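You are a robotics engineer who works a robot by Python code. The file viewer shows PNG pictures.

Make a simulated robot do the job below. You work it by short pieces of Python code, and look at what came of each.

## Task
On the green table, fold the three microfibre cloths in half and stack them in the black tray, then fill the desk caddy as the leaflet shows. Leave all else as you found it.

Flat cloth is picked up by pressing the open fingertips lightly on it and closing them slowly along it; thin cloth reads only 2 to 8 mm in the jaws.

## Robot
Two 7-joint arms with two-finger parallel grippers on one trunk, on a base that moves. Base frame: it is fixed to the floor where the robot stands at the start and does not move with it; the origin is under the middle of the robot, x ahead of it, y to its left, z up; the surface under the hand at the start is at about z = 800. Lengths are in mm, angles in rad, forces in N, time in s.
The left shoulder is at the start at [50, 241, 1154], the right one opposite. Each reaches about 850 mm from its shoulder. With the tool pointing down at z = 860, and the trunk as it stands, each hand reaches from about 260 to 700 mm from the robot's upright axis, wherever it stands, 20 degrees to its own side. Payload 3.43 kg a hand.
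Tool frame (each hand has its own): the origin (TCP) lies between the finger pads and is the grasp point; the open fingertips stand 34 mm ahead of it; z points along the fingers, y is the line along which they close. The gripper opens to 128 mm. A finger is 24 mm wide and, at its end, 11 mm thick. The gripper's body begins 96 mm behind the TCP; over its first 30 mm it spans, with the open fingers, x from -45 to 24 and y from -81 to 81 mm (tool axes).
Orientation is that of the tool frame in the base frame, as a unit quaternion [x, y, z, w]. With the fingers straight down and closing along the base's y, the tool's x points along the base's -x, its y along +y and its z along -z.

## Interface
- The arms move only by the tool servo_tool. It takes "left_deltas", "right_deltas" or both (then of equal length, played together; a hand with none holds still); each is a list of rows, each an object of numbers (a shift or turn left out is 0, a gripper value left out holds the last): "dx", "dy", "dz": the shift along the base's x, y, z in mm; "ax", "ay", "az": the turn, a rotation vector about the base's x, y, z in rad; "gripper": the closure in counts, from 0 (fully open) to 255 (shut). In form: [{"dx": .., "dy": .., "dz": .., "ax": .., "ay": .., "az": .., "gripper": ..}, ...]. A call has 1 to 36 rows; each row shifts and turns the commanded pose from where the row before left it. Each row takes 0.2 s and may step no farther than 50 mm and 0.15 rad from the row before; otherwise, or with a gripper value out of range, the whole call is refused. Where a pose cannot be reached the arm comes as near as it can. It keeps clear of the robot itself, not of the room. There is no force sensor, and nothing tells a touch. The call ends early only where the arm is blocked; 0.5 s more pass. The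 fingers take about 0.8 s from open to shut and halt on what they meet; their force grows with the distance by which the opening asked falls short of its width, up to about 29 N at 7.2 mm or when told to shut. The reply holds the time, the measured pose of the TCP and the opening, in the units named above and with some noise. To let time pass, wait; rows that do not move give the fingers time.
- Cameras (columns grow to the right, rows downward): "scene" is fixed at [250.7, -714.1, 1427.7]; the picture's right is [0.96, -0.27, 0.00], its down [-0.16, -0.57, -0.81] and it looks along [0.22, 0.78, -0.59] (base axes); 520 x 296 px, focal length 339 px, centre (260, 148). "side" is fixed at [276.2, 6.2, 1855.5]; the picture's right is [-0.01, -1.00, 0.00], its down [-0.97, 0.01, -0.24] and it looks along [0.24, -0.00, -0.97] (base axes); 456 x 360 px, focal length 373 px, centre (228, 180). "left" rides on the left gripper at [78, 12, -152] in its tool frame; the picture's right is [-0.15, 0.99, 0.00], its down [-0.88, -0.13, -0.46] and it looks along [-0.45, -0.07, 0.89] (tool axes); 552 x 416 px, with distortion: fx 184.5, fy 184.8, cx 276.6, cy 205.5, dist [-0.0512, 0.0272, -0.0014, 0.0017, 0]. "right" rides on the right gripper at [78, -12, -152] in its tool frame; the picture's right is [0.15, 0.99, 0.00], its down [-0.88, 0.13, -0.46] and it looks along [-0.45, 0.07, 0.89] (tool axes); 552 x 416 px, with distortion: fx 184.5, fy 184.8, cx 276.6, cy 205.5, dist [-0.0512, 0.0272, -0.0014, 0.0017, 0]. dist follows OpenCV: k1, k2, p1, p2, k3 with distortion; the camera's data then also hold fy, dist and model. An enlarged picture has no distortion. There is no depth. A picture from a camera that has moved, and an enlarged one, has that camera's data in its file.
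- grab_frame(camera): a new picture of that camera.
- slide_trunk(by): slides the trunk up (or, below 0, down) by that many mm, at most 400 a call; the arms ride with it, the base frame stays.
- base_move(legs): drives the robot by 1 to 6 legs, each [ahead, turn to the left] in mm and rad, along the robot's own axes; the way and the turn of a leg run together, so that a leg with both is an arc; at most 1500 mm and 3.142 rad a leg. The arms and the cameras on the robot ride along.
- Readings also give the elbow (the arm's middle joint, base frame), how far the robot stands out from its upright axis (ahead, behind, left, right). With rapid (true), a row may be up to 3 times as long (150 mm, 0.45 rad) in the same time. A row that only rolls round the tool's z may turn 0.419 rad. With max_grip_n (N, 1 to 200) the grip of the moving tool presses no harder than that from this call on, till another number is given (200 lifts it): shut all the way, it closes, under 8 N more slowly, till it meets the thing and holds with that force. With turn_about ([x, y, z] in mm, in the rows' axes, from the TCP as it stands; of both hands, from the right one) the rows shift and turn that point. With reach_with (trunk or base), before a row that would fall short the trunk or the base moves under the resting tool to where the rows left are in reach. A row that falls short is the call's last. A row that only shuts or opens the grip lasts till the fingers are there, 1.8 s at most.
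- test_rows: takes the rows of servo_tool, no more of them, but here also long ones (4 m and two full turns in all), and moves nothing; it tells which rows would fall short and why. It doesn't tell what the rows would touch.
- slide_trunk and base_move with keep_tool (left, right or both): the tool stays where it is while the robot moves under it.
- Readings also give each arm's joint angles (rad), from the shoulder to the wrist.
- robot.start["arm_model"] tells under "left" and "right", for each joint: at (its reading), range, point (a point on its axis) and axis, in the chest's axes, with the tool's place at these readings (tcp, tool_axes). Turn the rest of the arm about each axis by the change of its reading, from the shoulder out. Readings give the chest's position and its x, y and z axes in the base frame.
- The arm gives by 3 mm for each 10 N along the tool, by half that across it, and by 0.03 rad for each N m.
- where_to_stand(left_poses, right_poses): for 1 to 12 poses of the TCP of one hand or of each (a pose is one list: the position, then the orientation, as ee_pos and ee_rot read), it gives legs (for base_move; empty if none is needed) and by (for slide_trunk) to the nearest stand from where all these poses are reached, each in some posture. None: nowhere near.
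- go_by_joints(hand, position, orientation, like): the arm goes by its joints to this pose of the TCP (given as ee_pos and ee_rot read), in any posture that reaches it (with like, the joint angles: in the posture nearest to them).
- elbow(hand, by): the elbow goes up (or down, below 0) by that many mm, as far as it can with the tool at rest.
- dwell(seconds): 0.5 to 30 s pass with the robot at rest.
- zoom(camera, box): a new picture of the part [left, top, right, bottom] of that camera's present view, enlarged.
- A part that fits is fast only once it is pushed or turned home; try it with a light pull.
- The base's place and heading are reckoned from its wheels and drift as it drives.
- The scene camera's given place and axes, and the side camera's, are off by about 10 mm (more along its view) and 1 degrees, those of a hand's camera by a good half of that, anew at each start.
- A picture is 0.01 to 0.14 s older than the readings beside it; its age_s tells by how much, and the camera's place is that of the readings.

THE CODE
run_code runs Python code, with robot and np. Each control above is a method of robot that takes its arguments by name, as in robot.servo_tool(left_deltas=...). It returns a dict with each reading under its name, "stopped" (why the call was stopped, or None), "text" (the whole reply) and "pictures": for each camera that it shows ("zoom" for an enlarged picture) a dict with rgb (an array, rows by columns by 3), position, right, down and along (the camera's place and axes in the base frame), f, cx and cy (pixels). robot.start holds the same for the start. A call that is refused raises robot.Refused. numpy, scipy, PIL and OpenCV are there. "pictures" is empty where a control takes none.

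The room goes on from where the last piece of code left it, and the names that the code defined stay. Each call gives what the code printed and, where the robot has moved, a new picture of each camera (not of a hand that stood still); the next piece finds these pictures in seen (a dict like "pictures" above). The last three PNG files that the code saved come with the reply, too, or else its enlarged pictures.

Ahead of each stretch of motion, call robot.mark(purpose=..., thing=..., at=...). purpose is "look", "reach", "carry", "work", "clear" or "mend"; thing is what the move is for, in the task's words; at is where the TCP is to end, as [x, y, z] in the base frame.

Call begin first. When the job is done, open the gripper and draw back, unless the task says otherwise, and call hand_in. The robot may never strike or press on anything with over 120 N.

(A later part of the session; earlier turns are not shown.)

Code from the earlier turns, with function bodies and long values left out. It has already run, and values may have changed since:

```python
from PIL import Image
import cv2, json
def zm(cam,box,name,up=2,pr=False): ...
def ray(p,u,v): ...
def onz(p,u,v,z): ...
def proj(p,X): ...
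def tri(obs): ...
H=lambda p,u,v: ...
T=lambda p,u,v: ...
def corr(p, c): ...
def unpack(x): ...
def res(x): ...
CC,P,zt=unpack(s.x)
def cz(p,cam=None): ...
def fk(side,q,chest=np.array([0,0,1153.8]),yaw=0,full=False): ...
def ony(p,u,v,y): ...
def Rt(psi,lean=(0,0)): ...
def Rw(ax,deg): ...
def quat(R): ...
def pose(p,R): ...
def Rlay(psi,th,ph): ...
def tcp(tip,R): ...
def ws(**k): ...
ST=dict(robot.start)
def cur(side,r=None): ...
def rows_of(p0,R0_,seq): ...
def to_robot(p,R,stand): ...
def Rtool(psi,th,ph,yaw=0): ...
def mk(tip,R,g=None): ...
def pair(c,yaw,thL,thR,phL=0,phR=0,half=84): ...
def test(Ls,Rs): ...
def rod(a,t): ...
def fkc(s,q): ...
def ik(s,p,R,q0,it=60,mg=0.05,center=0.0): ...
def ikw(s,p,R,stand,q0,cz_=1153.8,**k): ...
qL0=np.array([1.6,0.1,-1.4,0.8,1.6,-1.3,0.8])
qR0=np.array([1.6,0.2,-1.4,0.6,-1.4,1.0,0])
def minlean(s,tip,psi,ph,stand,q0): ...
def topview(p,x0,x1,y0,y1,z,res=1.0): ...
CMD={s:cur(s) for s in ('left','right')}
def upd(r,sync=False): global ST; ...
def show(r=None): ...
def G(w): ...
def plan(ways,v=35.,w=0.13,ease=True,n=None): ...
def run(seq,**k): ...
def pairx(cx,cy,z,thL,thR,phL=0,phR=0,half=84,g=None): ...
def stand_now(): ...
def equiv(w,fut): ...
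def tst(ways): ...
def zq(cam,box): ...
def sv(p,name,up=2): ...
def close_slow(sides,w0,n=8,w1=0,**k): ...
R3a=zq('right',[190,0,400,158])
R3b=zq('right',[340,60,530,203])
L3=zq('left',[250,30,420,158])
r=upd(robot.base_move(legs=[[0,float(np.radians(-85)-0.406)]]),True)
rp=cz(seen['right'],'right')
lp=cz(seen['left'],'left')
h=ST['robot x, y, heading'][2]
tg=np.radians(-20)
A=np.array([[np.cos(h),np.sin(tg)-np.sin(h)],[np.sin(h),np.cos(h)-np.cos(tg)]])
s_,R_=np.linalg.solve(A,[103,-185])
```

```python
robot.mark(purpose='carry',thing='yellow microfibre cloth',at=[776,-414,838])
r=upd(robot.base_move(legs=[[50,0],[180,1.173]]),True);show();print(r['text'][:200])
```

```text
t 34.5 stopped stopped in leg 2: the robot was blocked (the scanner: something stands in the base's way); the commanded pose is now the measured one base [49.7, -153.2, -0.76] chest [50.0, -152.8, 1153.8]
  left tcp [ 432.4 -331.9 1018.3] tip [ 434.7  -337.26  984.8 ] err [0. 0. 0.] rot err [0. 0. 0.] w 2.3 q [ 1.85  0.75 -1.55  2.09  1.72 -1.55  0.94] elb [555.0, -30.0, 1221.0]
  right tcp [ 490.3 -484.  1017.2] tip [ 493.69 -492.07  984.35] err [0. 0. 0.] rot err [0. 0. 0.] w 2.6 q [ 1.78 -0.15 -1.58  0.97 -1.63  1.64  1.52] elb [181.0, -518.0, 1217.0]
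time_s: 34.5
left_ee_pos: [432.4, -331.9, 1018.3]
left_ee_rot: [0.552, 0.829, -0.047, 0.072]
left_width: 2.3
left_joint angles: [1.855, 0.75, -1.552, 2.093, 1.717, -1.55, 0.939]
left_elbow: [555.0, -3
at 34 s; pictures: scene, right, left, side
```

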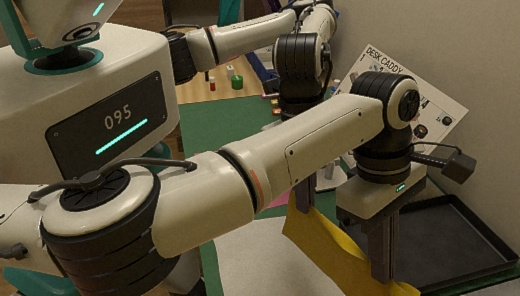

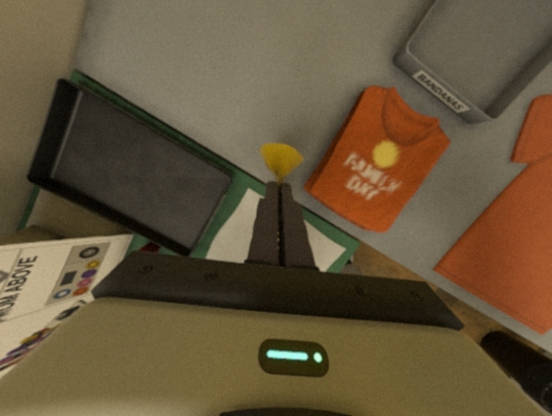

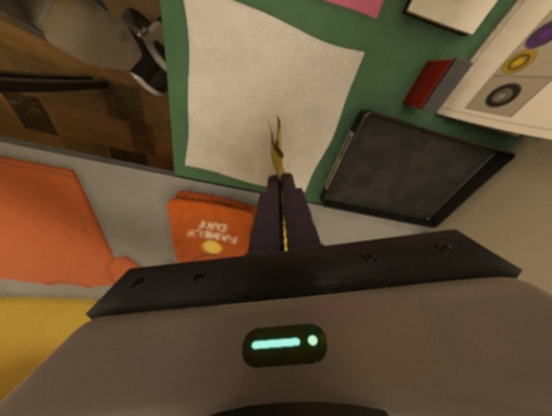

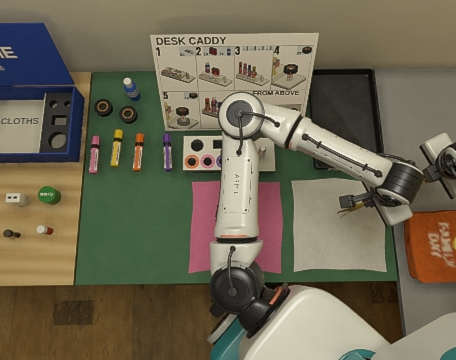

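```python
a=zm('side',[180,250,340,360],'z1.png');b=zm('left',[0,0,230,173],'z2.png');c=zm('scene',[0,150,260,296],'z3.png')
print(ST['stands out'])
```

```text
[600.0, 280.0, 500.0, 300.0]
at 34 s; pictures: z1.png, z2.png, z3.png
```

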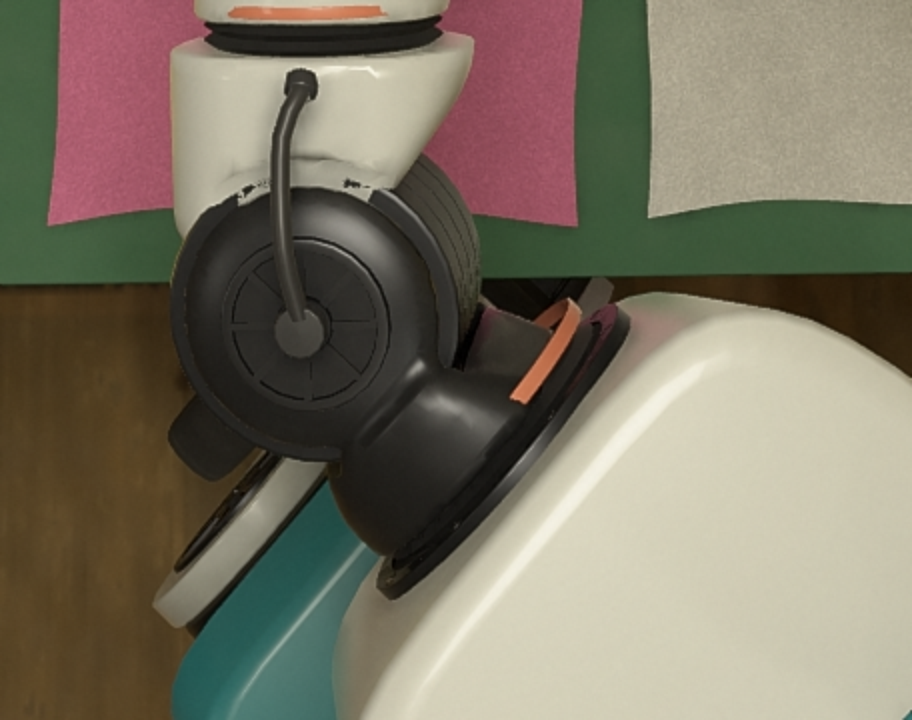

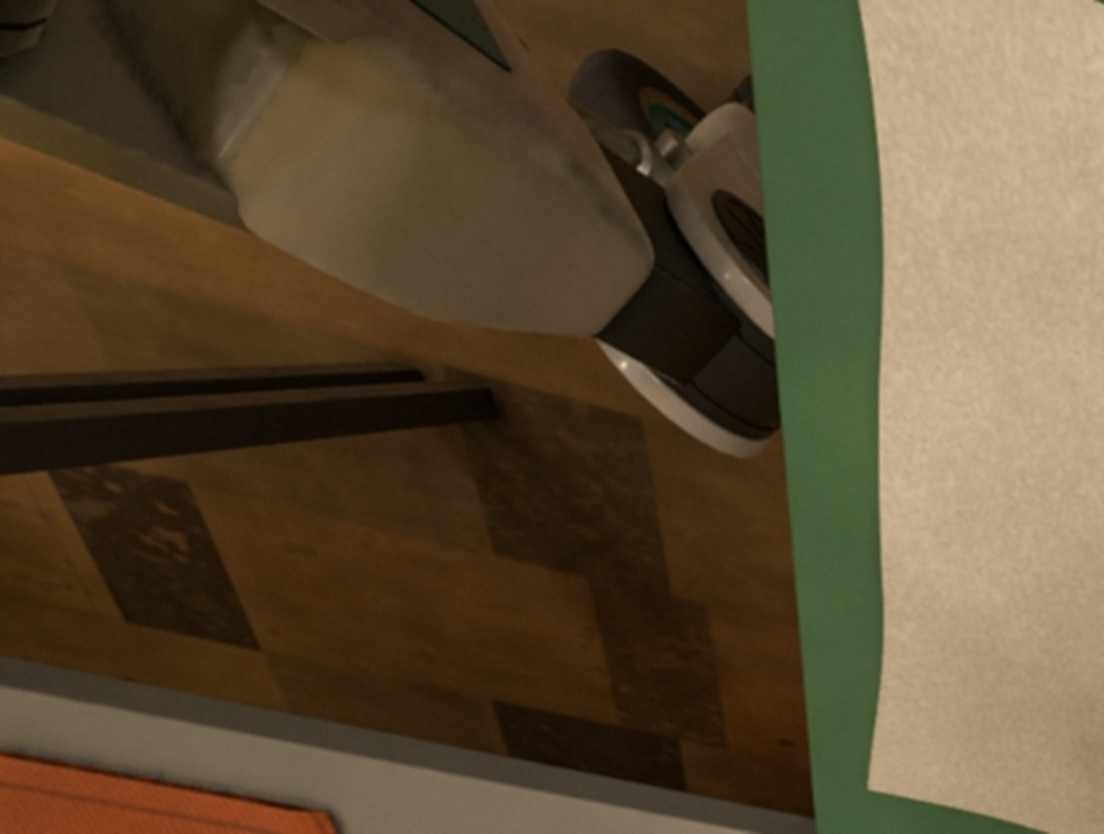

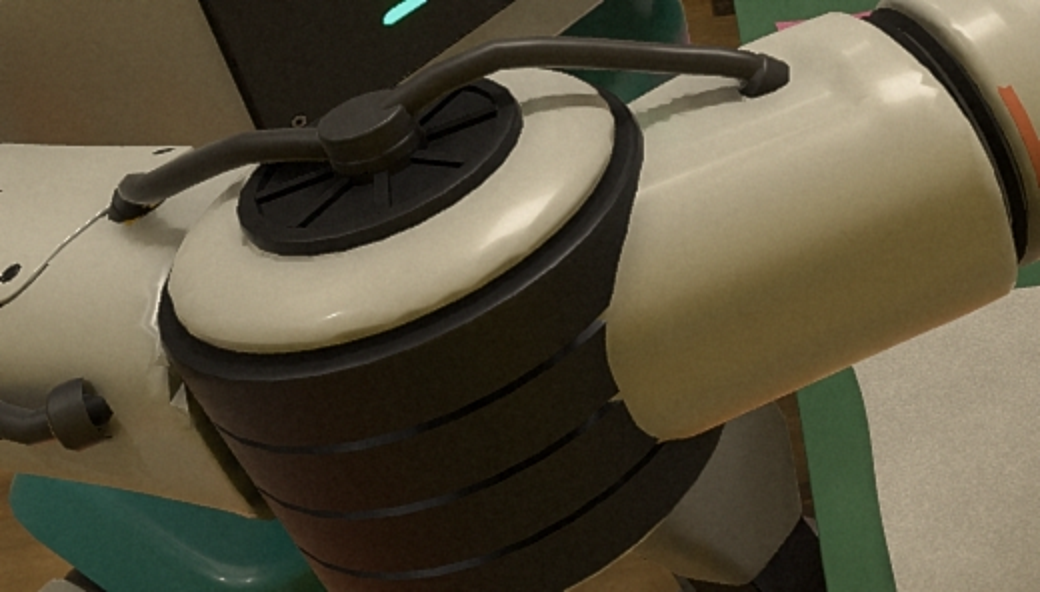

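```python
print('grey legs',onz(*H(cz(b,'left'),492,402),0),onz(*H(cz(b,'left'),418,374),0))
print('left wheel',onz(*H(cz(a,'side'),205,440),200),'hip',onz(*H(cz(a,'side'),215,540),760))
for stand in [(50,-153,-12),(50,-153,-18),(50,-153,-25),(80,-150,-18),(80,-150,-24),(100,-140,-18),(100,-140,-24),(120,-125,-24),(120,-150,-22)]:
    print(stand,'L',[minlean('left',[628,-394,812],180,ph,stand,qL0)[0] for ph in (-20,-10,0,10)],'R',[minlean('right',[790,-394,815],0,ph,stand,qR0)[0] for ph in (25,35)])
```

```text
grey legs [-405.17 -507.66    0.  ] [-472.8  -499.27    0.  ]
left wheel [114.6   61.88 200.  ] hip [121.14  39.25 760.  ]
(50, -153, -12) L [3, 15, None, None] R [36, 39]
(50, -153, -18) L [0, 3, 15, 48] R [45, 48]
(50, -153, -25) L [0, 0, 6, 18] R [60, 66]
(80, -150, -18) L [0, 0, 9, 45] R [36, 39]
(80, -150, -24) L [0, 0, 0, 15] R [42, 48]
(100, -140, -18) L [0, 0, 9, None] R [30, 33]
(100, -140, -24) L [0, 0, 0, 15] R [39, 42]
(120, -125, -24) L [0, 0, 0, 21] R [33, 36]
(120, -150, -22) L [0, 0, 0, 12] R [30, 33]
at 34 s; pictures: none, as the robot has not moved
```

```python
def after(legs):
    x,y,h=ST['robot x, y, heading']
    for s,t in legs:
        if abs(t)<1e-6: x+=s*np.cos(h);y+=s*np.sin(h)
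        else: x+=s/t*(np.sin(h+t)-np.sin(h));y+=s/t*(np.cos(h)-np.cos(h+t))
        h+=t
    return round(x),round(y),round(np.degrees(h))
for thL,phL,thR in [(15,0,40),(15,5,35),(15,10,32),(15,0,25),(15,-15,18),(15,-15,10)]:
    l,r_=pairx(709,-394,813,thL,thR,phL,35,half=83)
    legs,by=ws(left_poses=[pose(l[0],l[1])],right_poses=[pose(r_[0],r_[1])])
    l2,b2=ws(right_poses=[pose(r_[0],r_[1])])
    print(thL,phL,thR,legs,by,legs and after(legs),'| right only',l2 and after(l2))
for th in (0,10,20):
    R_=Rlay(0,th,0)
    for y in (-400,-300,-200,-100):
        l2,b2=ws(right_poses=[pose(tcp([790,y,900],R_),R_)]);print(th,y,l2 and after(l2),end='; ')
```

```text
15 0 40 None None None | right only (50, -153, 16)
15 5 35 None None None | right only (50, -153, 16)
15 10 32 None None None | right only (50, -153, 16)
15 0 25 None None None | right only (50, -153, 16)
15 -15 18 None None None | right only (50, -153, 16)
15 -15 10 None None None | right only (-2, -208, 46)
0 -400 None; 0 -300 None; 0 -200 None; 0 -100 None; 10 -400 (-2, -208, 46); 10 -300 (-2, -208, 46); 10 -200 (-5, -102, 46); 10 -100 (-7, 5, 46); 20 -400 (-2, -208, 46); 20 -300 (-2, -208, 46); 20 -200 (-5, -102, 46); 20 -100 (-7, 5, 46);
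at 34 s; pictures: scene, side
```

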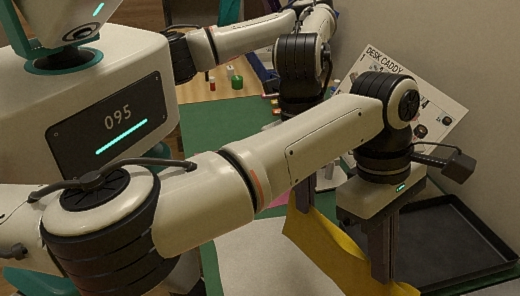

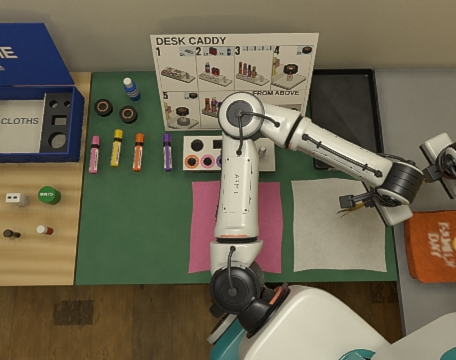

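```python
robot.mark(purpose='carry',thing='yellow microfibre cloth',at=[770,-395,838])
h=ST['robot x, y, heading'][2]
r=upd(robot.base_move(legs=[[0,float(np.radians(-17)-h)],[30,0]]),True);show()
```

```text
t 37.1 stopped None base [79.5, -162.2, -0.288] chest [78.1, -161.2, 1153.8]
  left tcp [ 500.4 -147.5 1018.6] tip [ 504.88 -151.24  985.1 ] err [0. 0. 0.] rot err [0. 0. 0.] w 2.3 q [ 1.85  0.75 -1.55  2.09  1.72 -1.55  0.94] elb [473.0, 177.0, 1221.0]
  right tcp [ 620.5 -256.8 1017.3] tip [ 627.21 -262.41  984.44] err [0. 0. 0.] rot err [0. 0. 0.] w 2.8 q [ 1.78 -0.15 -1.58  0.97 -1.63  1.64  1.52] elb [361.0, -427.0, 1217.0]
at 37 s; pictures: scene, right, left, side
```

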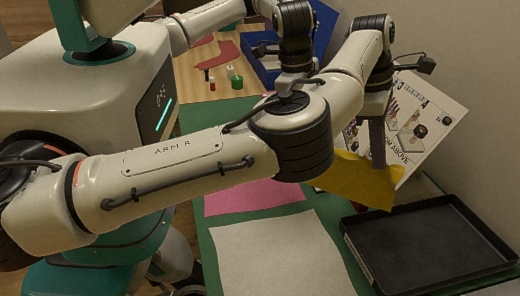

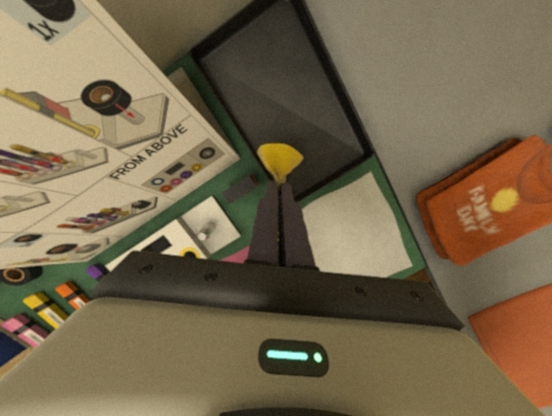

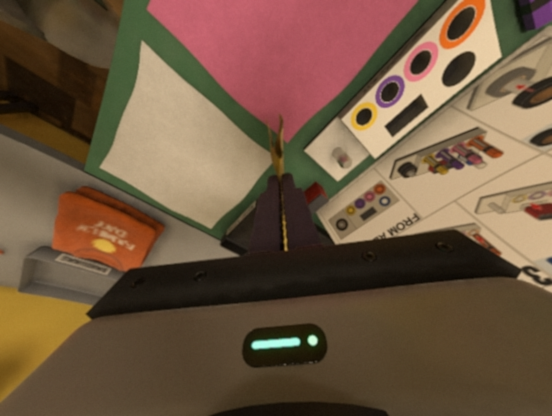

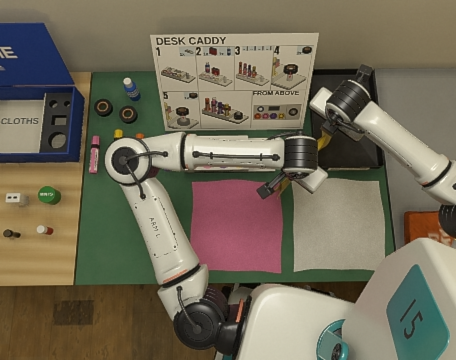

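```python
R4=zq('right',[170,0,430,290]);L4=zq('left',[80,0,510,260])
def overlay(p,lines,name,up=2):
    im=cv2.resize(p['rgb'],None,fx=up,fy=up,interpolation=cv2.INTER_CUBIC)
    for ln in lines:
        q=np.array([proj(p,x)*up-0.5 for x in ln])
        if len(ln)==1: cv2.drawMarker(im,tuple(int(round(v)) for v in q[0]),(0,255,255),cv2.MARKER_CROSS,9,1)
        else: cv2.polylines(im,[(q*16).round().astype('i4')],False,(0,255,255),1,cv2.LINE_AA,4)
    Image.fromarray(im).save(name)
tray=[[568,-246,830],[887,-246,830],[887,-448,830],[568,-448,830],[568,-246,830]]
marks=[tray]+[[P[k]] for k in ['WNL','WNR','WFL','WFR','PNR','PFR','hY','hV','hP','hO','hB','peg','LBR','bNR']]
overlay(cz(R4),marks,'z1.png');overlay(cz(L4),marks,'z2.png')
Ls=[];Rs=[]
for a in [(640,-255,975,12,25,0,12),(700,-275,950,14,36,0,28),(705,-275,910,15,38,0,33),(705,-330,850,15,39,0,35),(705,-385,813,15,39,0,35)]:
    l,r_=pairx(*a,half=83);Ls.append(l);Rs.append(r_)
r=tst({'left':Ls,'right':Rs})
```

```text
every row is in reach
at 39 s; pictures: scene, side, z1.png, z2.png
```

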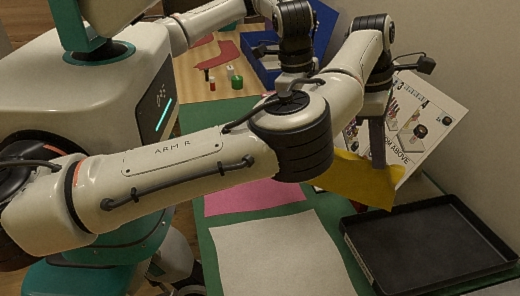

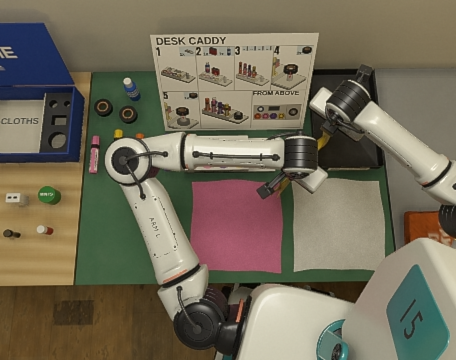

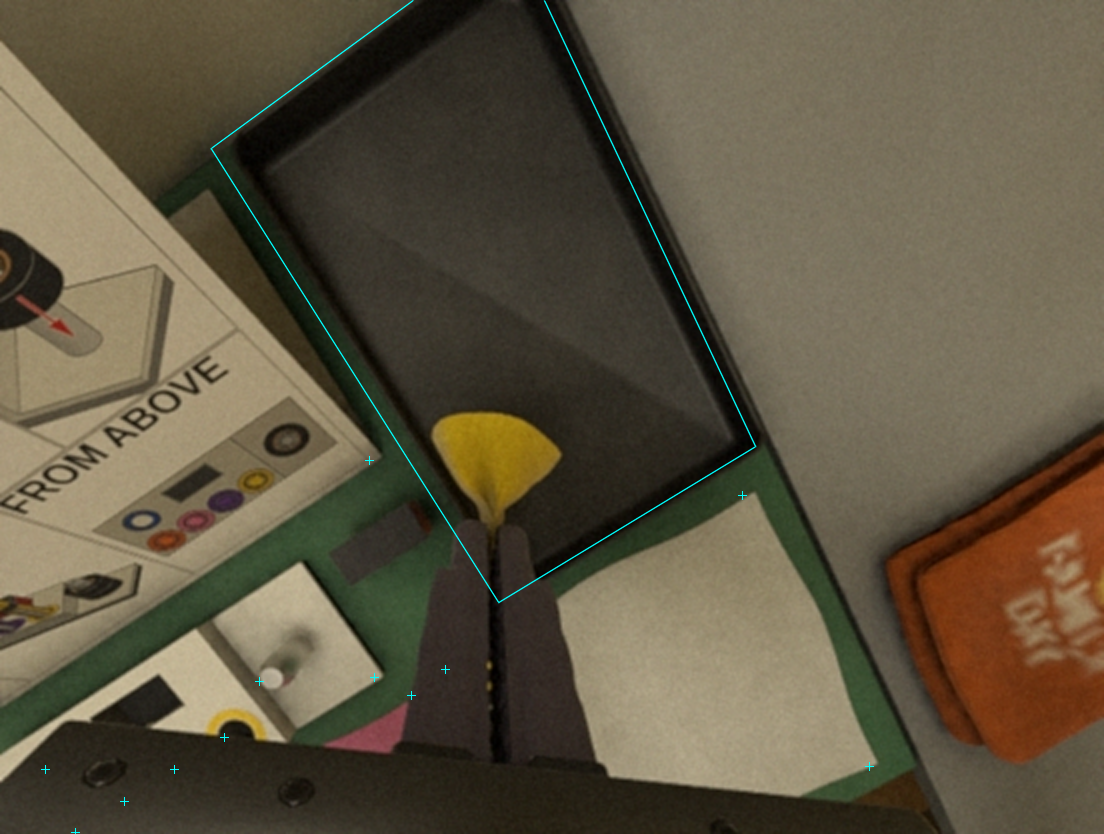

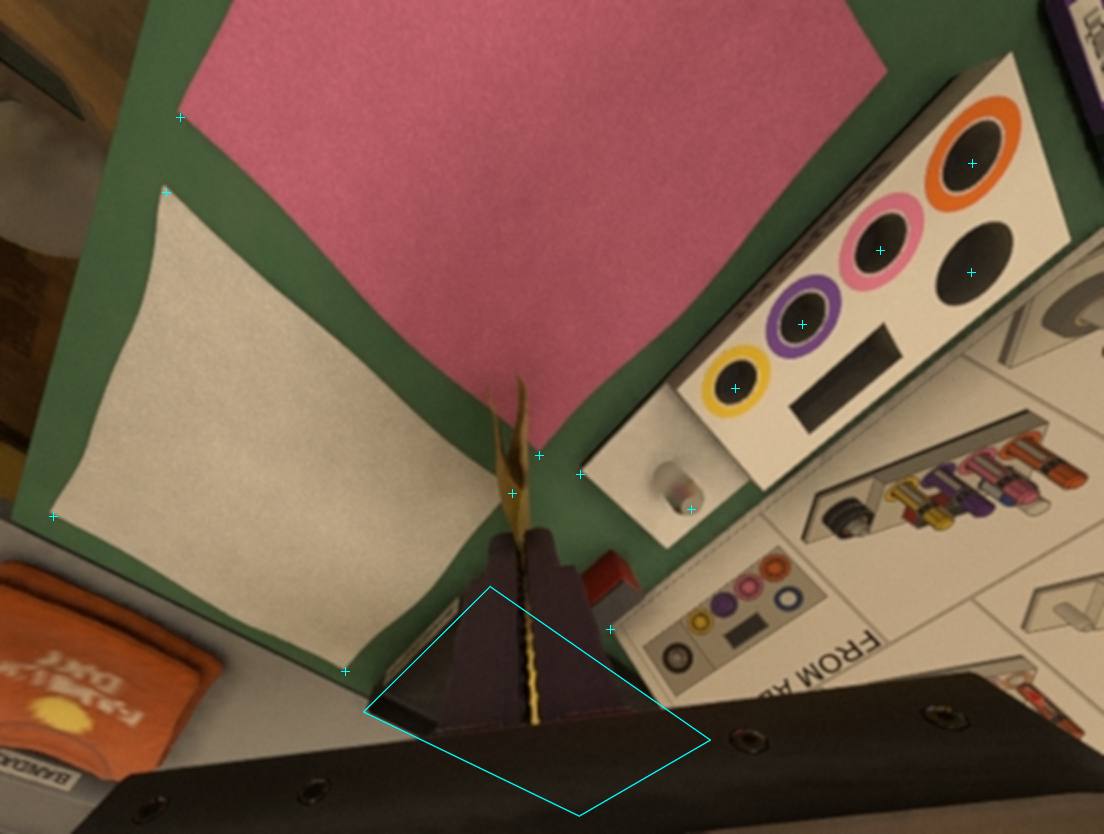

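```python
def pairy(cx,cy,z,yaw,thL,thR,phL=0,phR=0,half=83.5,g=None,skew=0):
    u=Rw('z',yaw+skew)@np.array([1.,0,0]);c=np.array([cx,cy,z],float)
    return mk(c-half*u,Rtool(180,thL,phL,yaw),g),mk(c+half*u,Rtool(0,thR,phR,yaw),g)
def W2(lst): return {'left':[a[0] for a in lst],'right':[a[1] for a in lst]}
w1=[pairy(630,-262,975,-18,12,26,0,12,skew=-1),pairy(695,-276,952,-2,14,37,0,27),pairy(713,-274,935,0,14,39,0,31)]
w2=[pairy(713,-274,908,0,14,40,0,33),pairy(713,-330,850,0,14,41,0,35),pairy(713,-378,813,0,14,41,0,35),pairy(713,-400,830,0,14,41,0,35)]
r=tst(W2(w1+w2))
if 'every row' in r['text']:
    robot.mark(purpose='carry',thing='yellow microfibre cloth',at=w2[2][1][0].tolist())
    r=run(plan(W2(w1),v=22,w=0.08));show()
    a=zm('scene',[300,110,520,296],'z1.png');b=zm('left',[130,70,430,296],'z2.png');c=zm('right',[130,40,430,296],'z3.png')
```

```text
every row is in reach
t 42.2 stopped None base [79.7, -162.2, -0.288] chest [78.5, -161.1, 1153.0]
  left tcp [ 622.6 -274.3  967.7] tip [ 631.03 -274.24  934.76] err [ 1.33 -0.3  -0.29] rot err [ 0.13 -0.36 -0.1 ] w 2.3 q [ 1.76  0.23 -1.7   1.38  1.51 -1.49  1.44] elb [499.0, 18.0, 1207.0]
  right tcp [ 774.6 -287.4  957.1] tip [ 795.94 -273.67  934.47] err [-0.5   0.21 -0.55] rot err [ 0.05 -0.02  0.29] w 2.8 q [ 1.43  0.09 -1.41  0.86 -1.66  0.75  0.62] elb [350.0, -502.0, 1112.0]
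at 43 s; pictures: scene, right, left, side, z1.png, z2.png, z3.png
```

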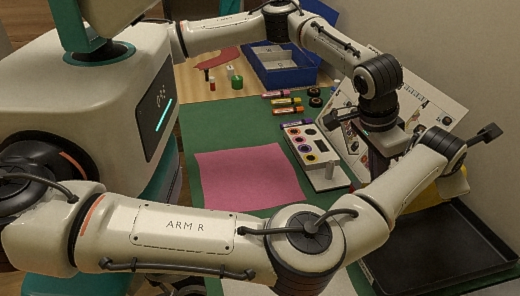

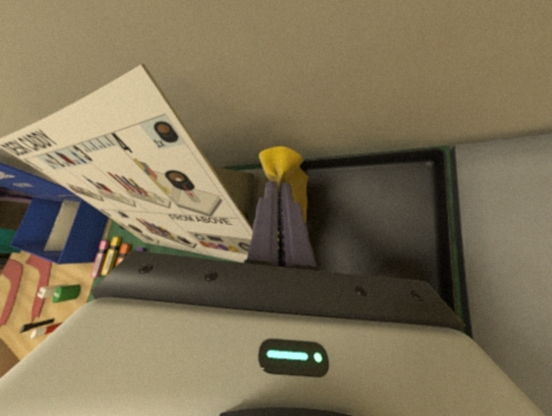

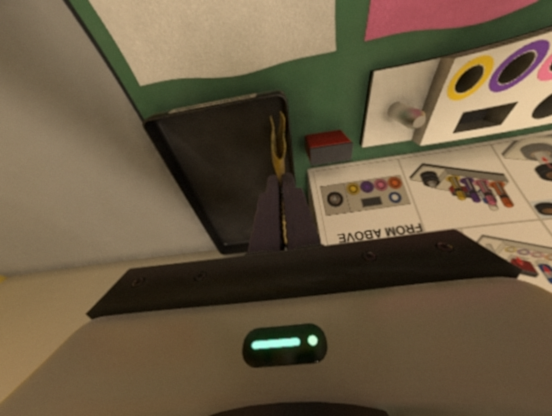

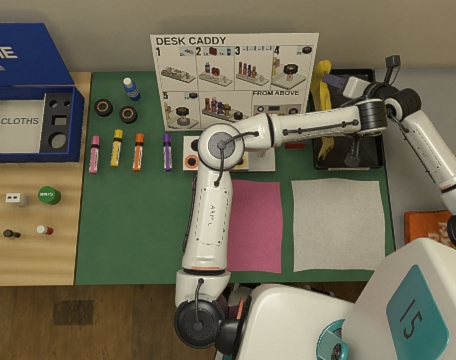

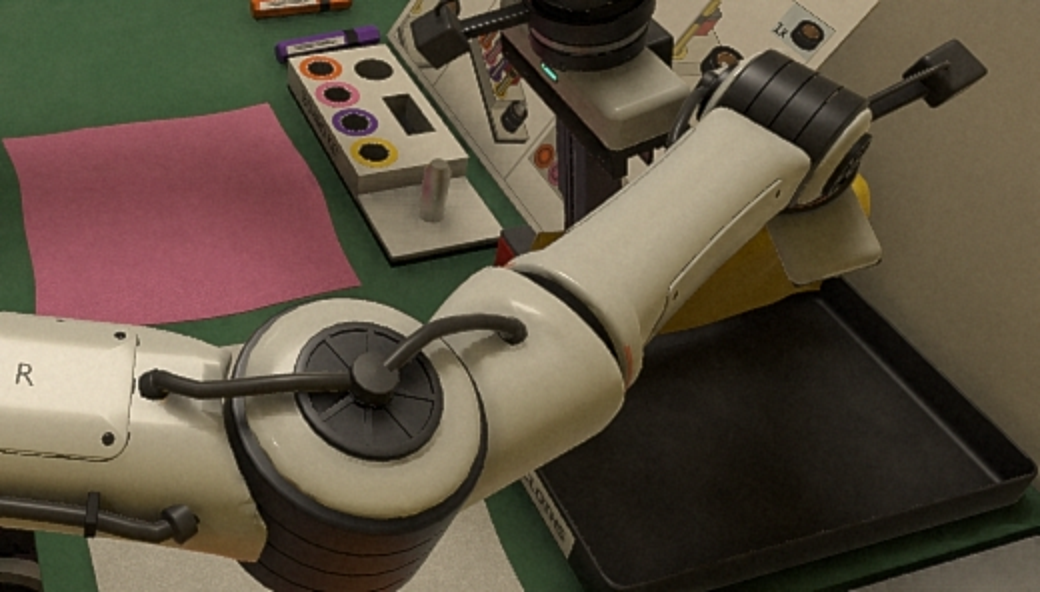

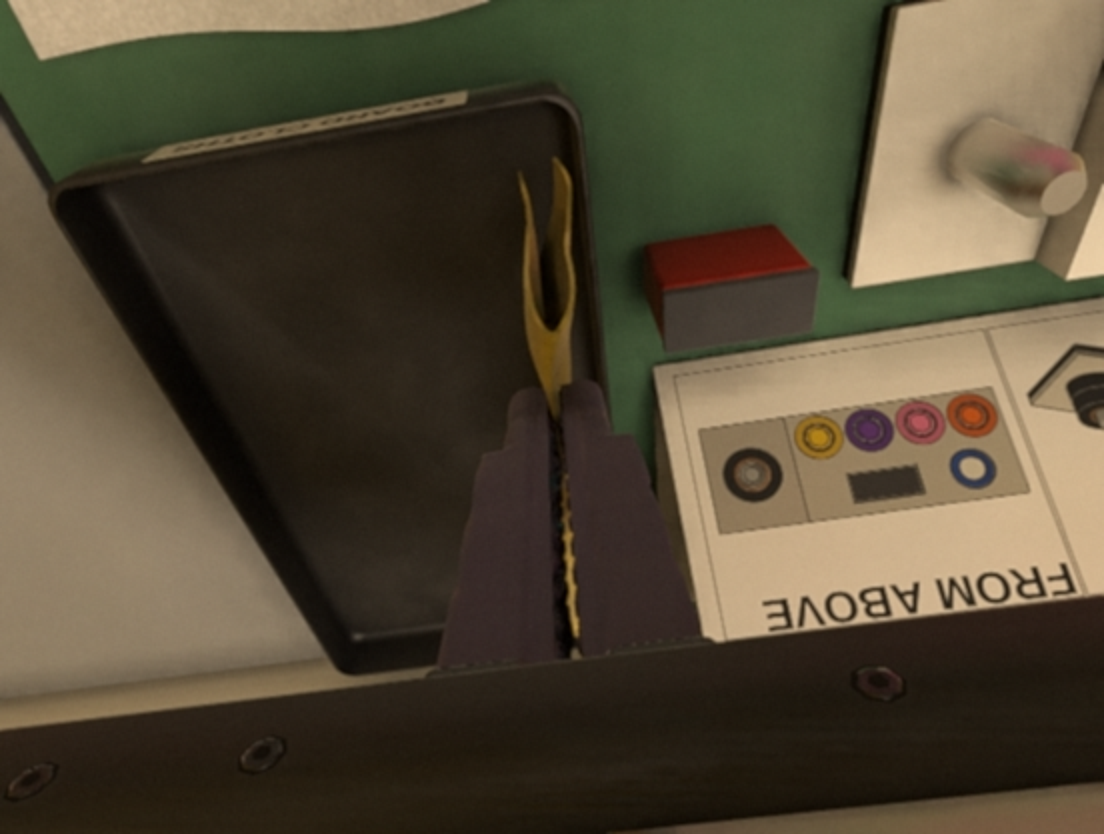

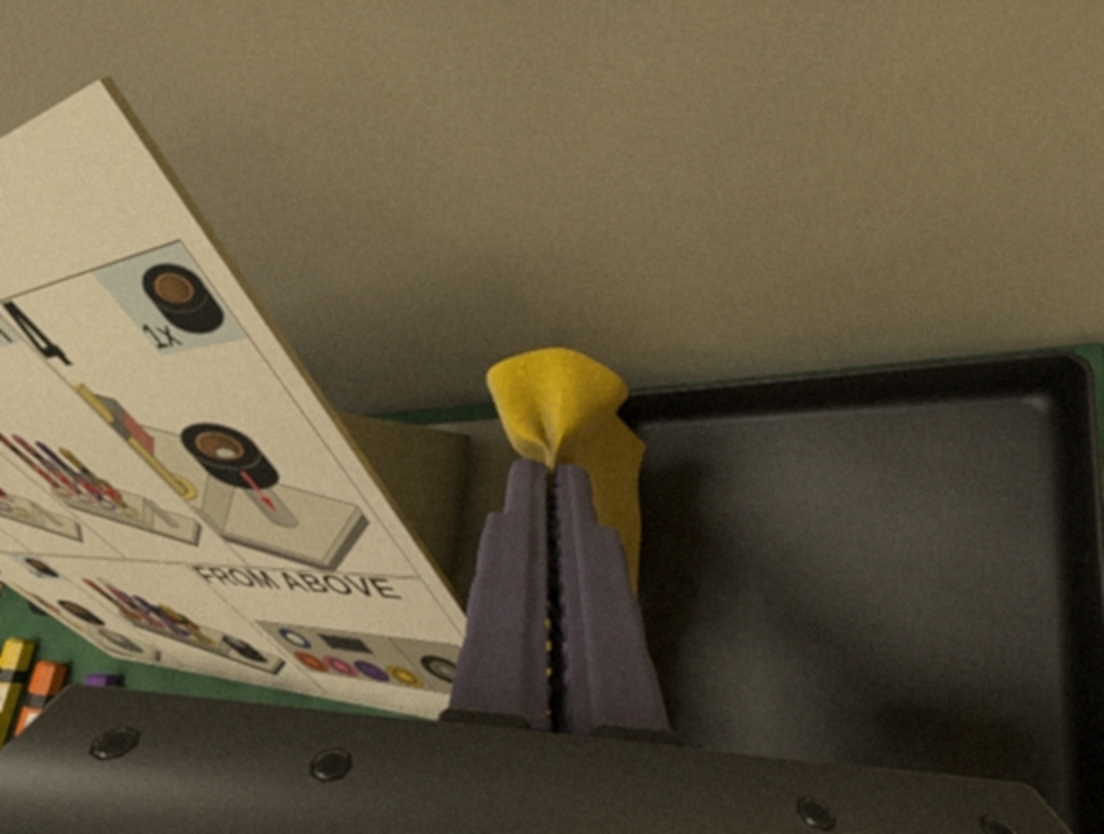

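```python
w2=[pairy(712,-280,908,0,14,39,0,33),pairy(712,-305,885,0,14,39,0,35),pairy(712,-345,848,0,14,39,0,35),pairy(712,-385,816,0,14,39,0,35)]
robot.mark(purpose='carry',thing='yellow microfibre cloth',at=w2[-1][1][0].tolist())
r=run(plan(W2(w2),v=13,w=0.08));show()
a=zm('side',[300,55,400,180],'z1.png');b=zm('left',[130,70,430,296],'z2.png');c=zm('right',[130,70,430,296],'z3.png')
```

```text
t 46.1 stopped None base [79.7, -162.3, -0.288] chest [78.6, -161.5, 1153.2]
  left tcp [ 621.9 -384.6  848.4] tip [ 630.27 -384.47  815.45] err [ 1.63  0.4  -0.59] rot err [ 0.23 -0.25  0.03] w 2.3 q [ 1.5  -0.2  -1.77  0.78  1.41 -1.33  1.33] elb [458.0, -109.0, 1129.0]
  right tcp [ 773.5 -401.1  838.1] tip [ 794.89 -385.92  816.47] err [-0.6  -0.94  0.46] rot err [-0.14 -0.14  0.21] w 2.8 q [ 1.2   0.13 -1.19  0.52 -1.38  0.72 -0.06] elb [330.0, -510.0, 1047.0]
at 46 s; pictures: scene, right, left, side, z1.png, z2.png, z3.png
```

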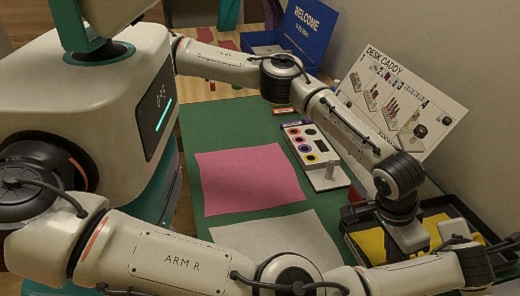

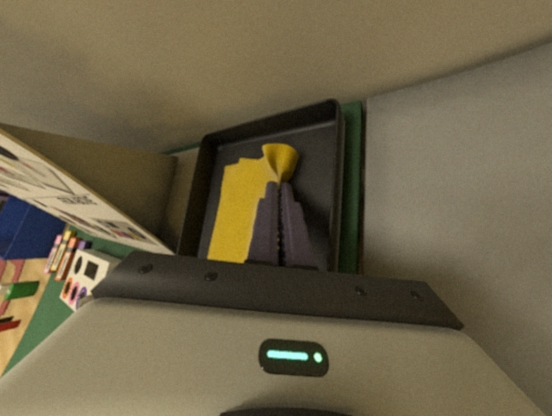

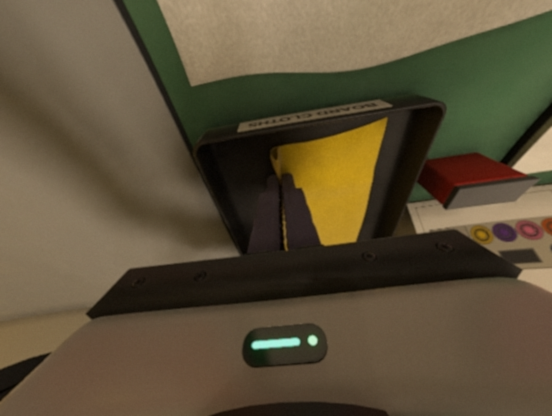

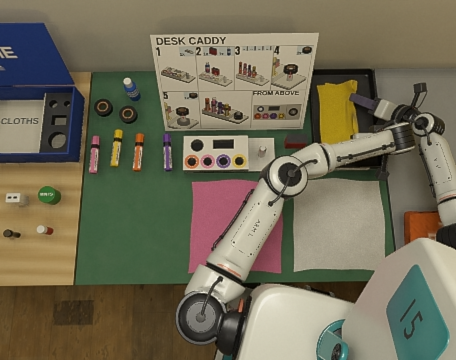

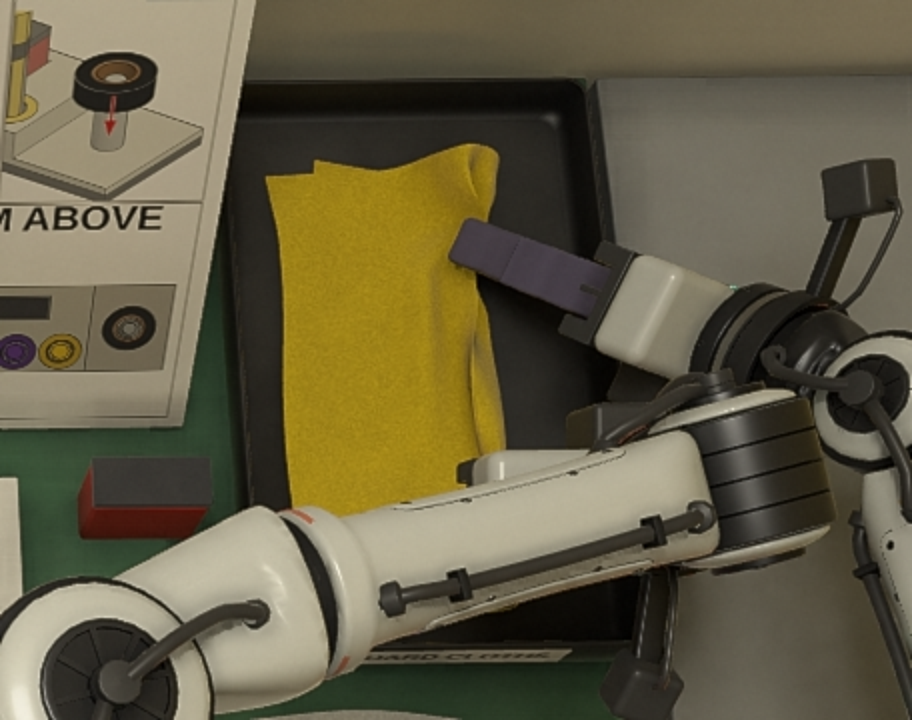

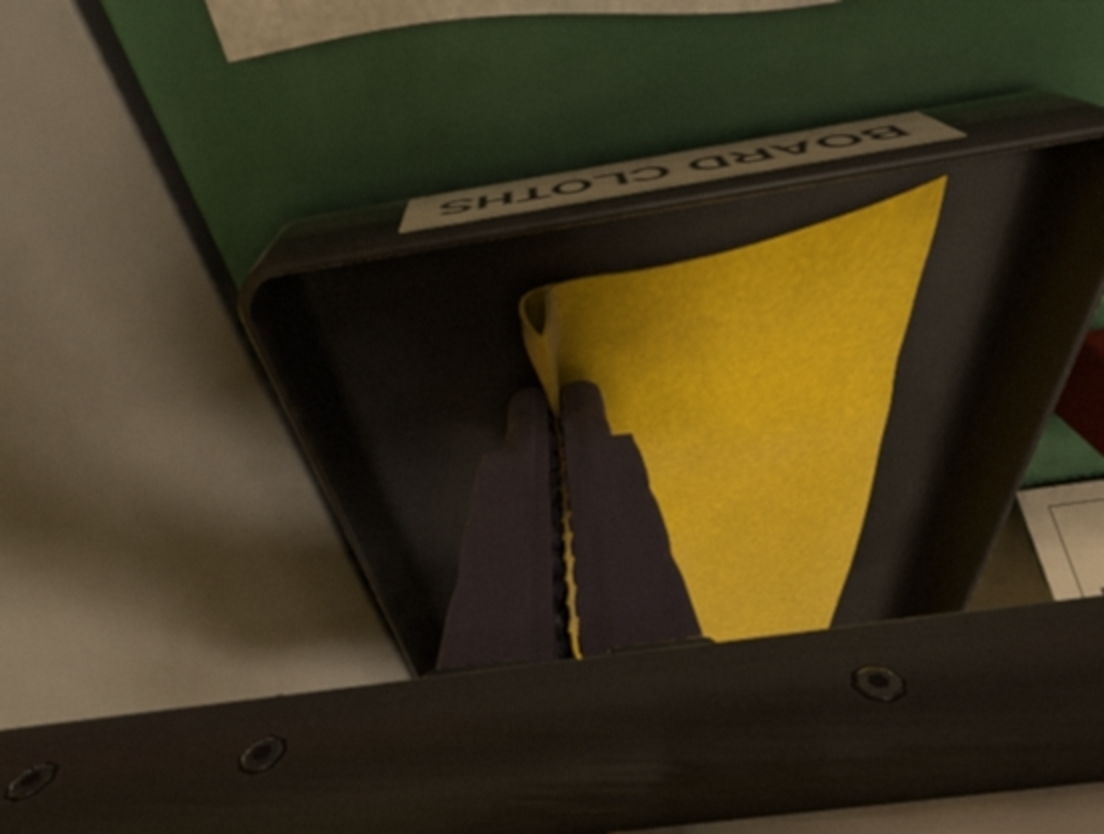

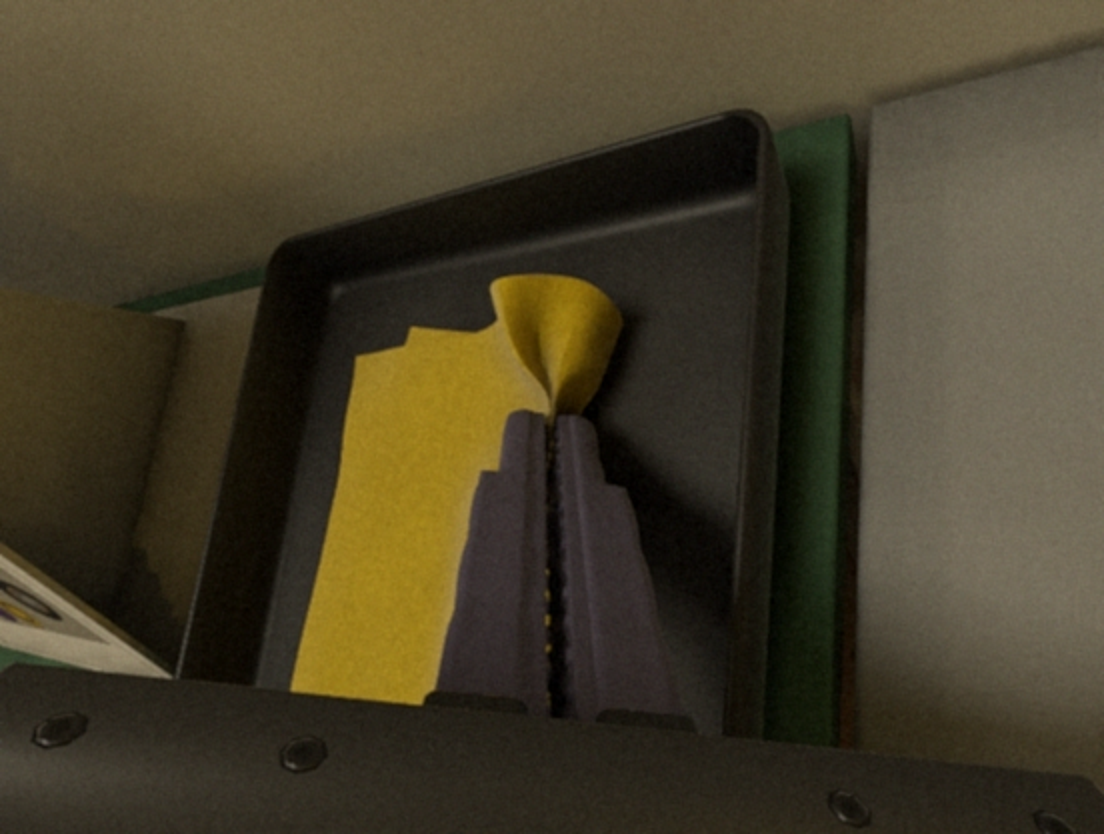

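```python
l,r_=pairy(712,-393,814,0,14,39,0,35)
r_=mk([795.5,-399,817],Rlay(0,39,35))
robot.mark(purpose='work',thing='yellow microfibre cloth',at=r_[0].tolist())
r=run(plan(W2([(l,r_)]),n=4));show()
a=zm('side',[300,55,400,180],'z1.png');c=zm('right',[130,70,430,296],'z3.png')
```

```text
t 47.3 stopped None base [79.7, -162.3, -0.288] chest [78.5, -161.4, 1153.2]
  left tcp [ 621.5 -392.5  847.2] tip [ 629.93 -392.37  814.26] err [1.23 0.5  0.21] rot err [ 0.23 -0.36  0.03] w 2.3 q [ 1.49 -0.24 -1.76  0.72  1.41 -1.33  1.3 ] elb [451.0, -119.0, 1126.0]
  right tcp [ 773.5 -414.7  839.2] tip [ 794.85 -399.5   817.53] err [-0.6  -0.54  0.56] rot err [-0.13 -0.04  0.24] w 2.8 q [ 1.2   0.13 -1.17  0.48 -1.36  0.74 -0.11] elb [331.0, -511.0, 1049.0]
at 47 s; pictures: scene, right, left, side, z1.png, z3.png
```

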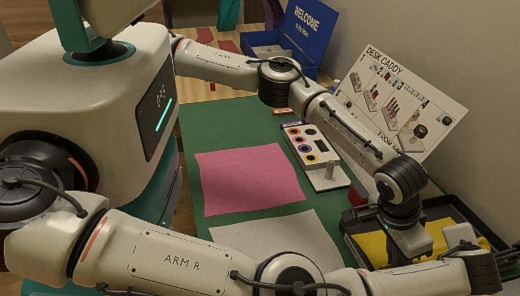

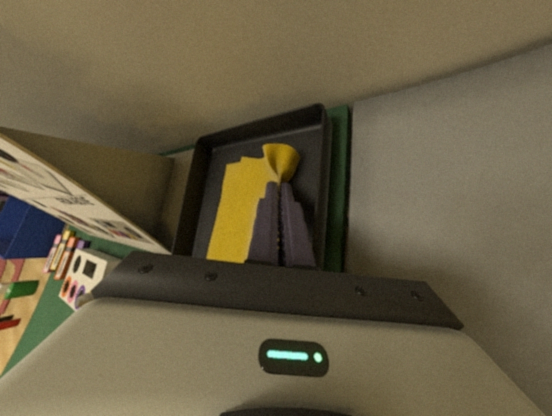

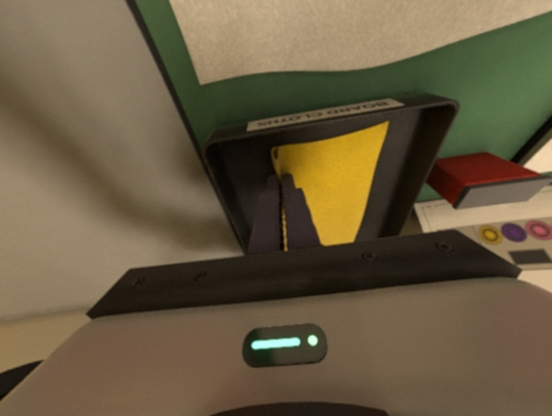

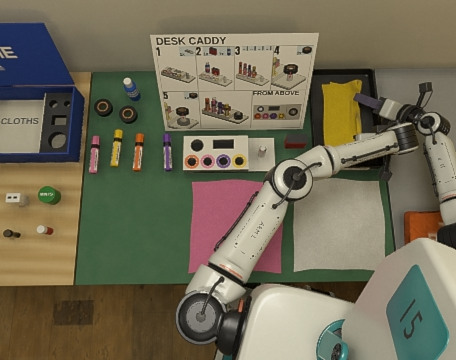

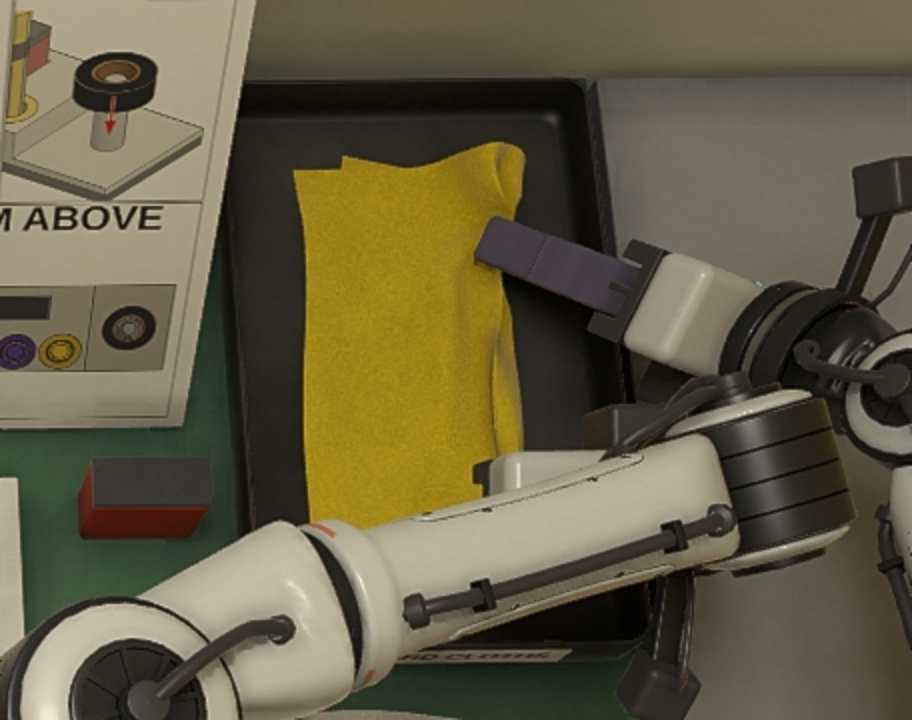

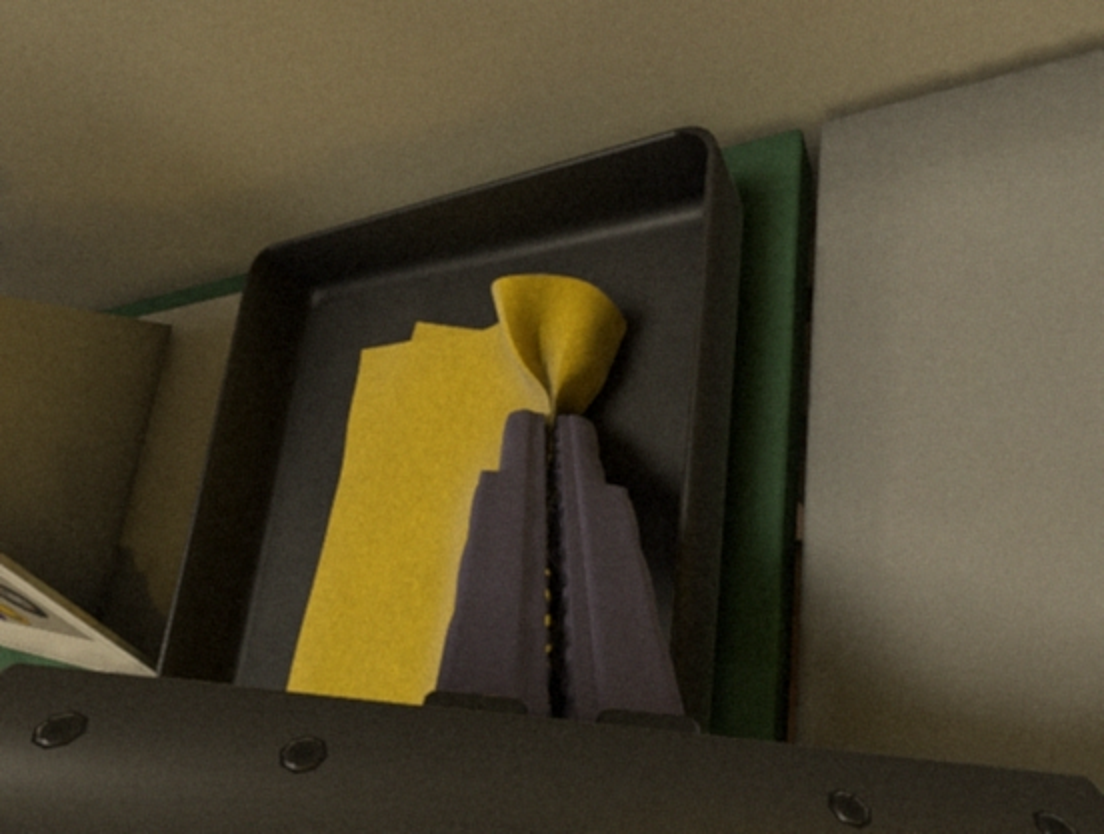

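```python
robot.mark(purpose='clear',thing='yellow microfibre cloth',at=CMD['right'][0].tolist())
g=G(24)
l=mk([628.5,-396,818],Rlay(180,14,0),g);r_=mk([795.5,-399,823],Rlay(0,39,35),g)
r=run(plan(W2([(l,r_)]),n=3));show()
a=zm('side',[300,55,400,180],'z1.png');b=zm('left',[130,70,430,296],'z2.png');c=zm('right',[130,70,430,296],'z3.png')
```

```text
t 48.4 stopped None base [79.7, -162.3, -0.288] chest [78.6, -161.4, 1153.2]
  left tcp [ 620.8 -396.1  850.8] tip [ 628.9  -396.23  817.78] err [ 0.53 -0.1  -0.19] rot err [-0.23  0.22 -0.03] w 24.3 q [ 1.49 -0.25 -1.75  0.69  1.42 -1.33  1.29] elb [449.0, -122.0, 1127.0]
  right tcp [ 774.  -414.3  844.5] tip [ 795.46 -399.27  822.83] err [-0.1  -0.14 -0.14] rot err [-0.1   0.   -0.24] w 23.6 q [ 1.21  0.14 -1.19  0.52 -1.38  0.73 -0.06] elb [329.0, -516.0, 1050.0]
at 48 s; pictures: scene, right, left, side, z1.png, z2.png, z3.png
```

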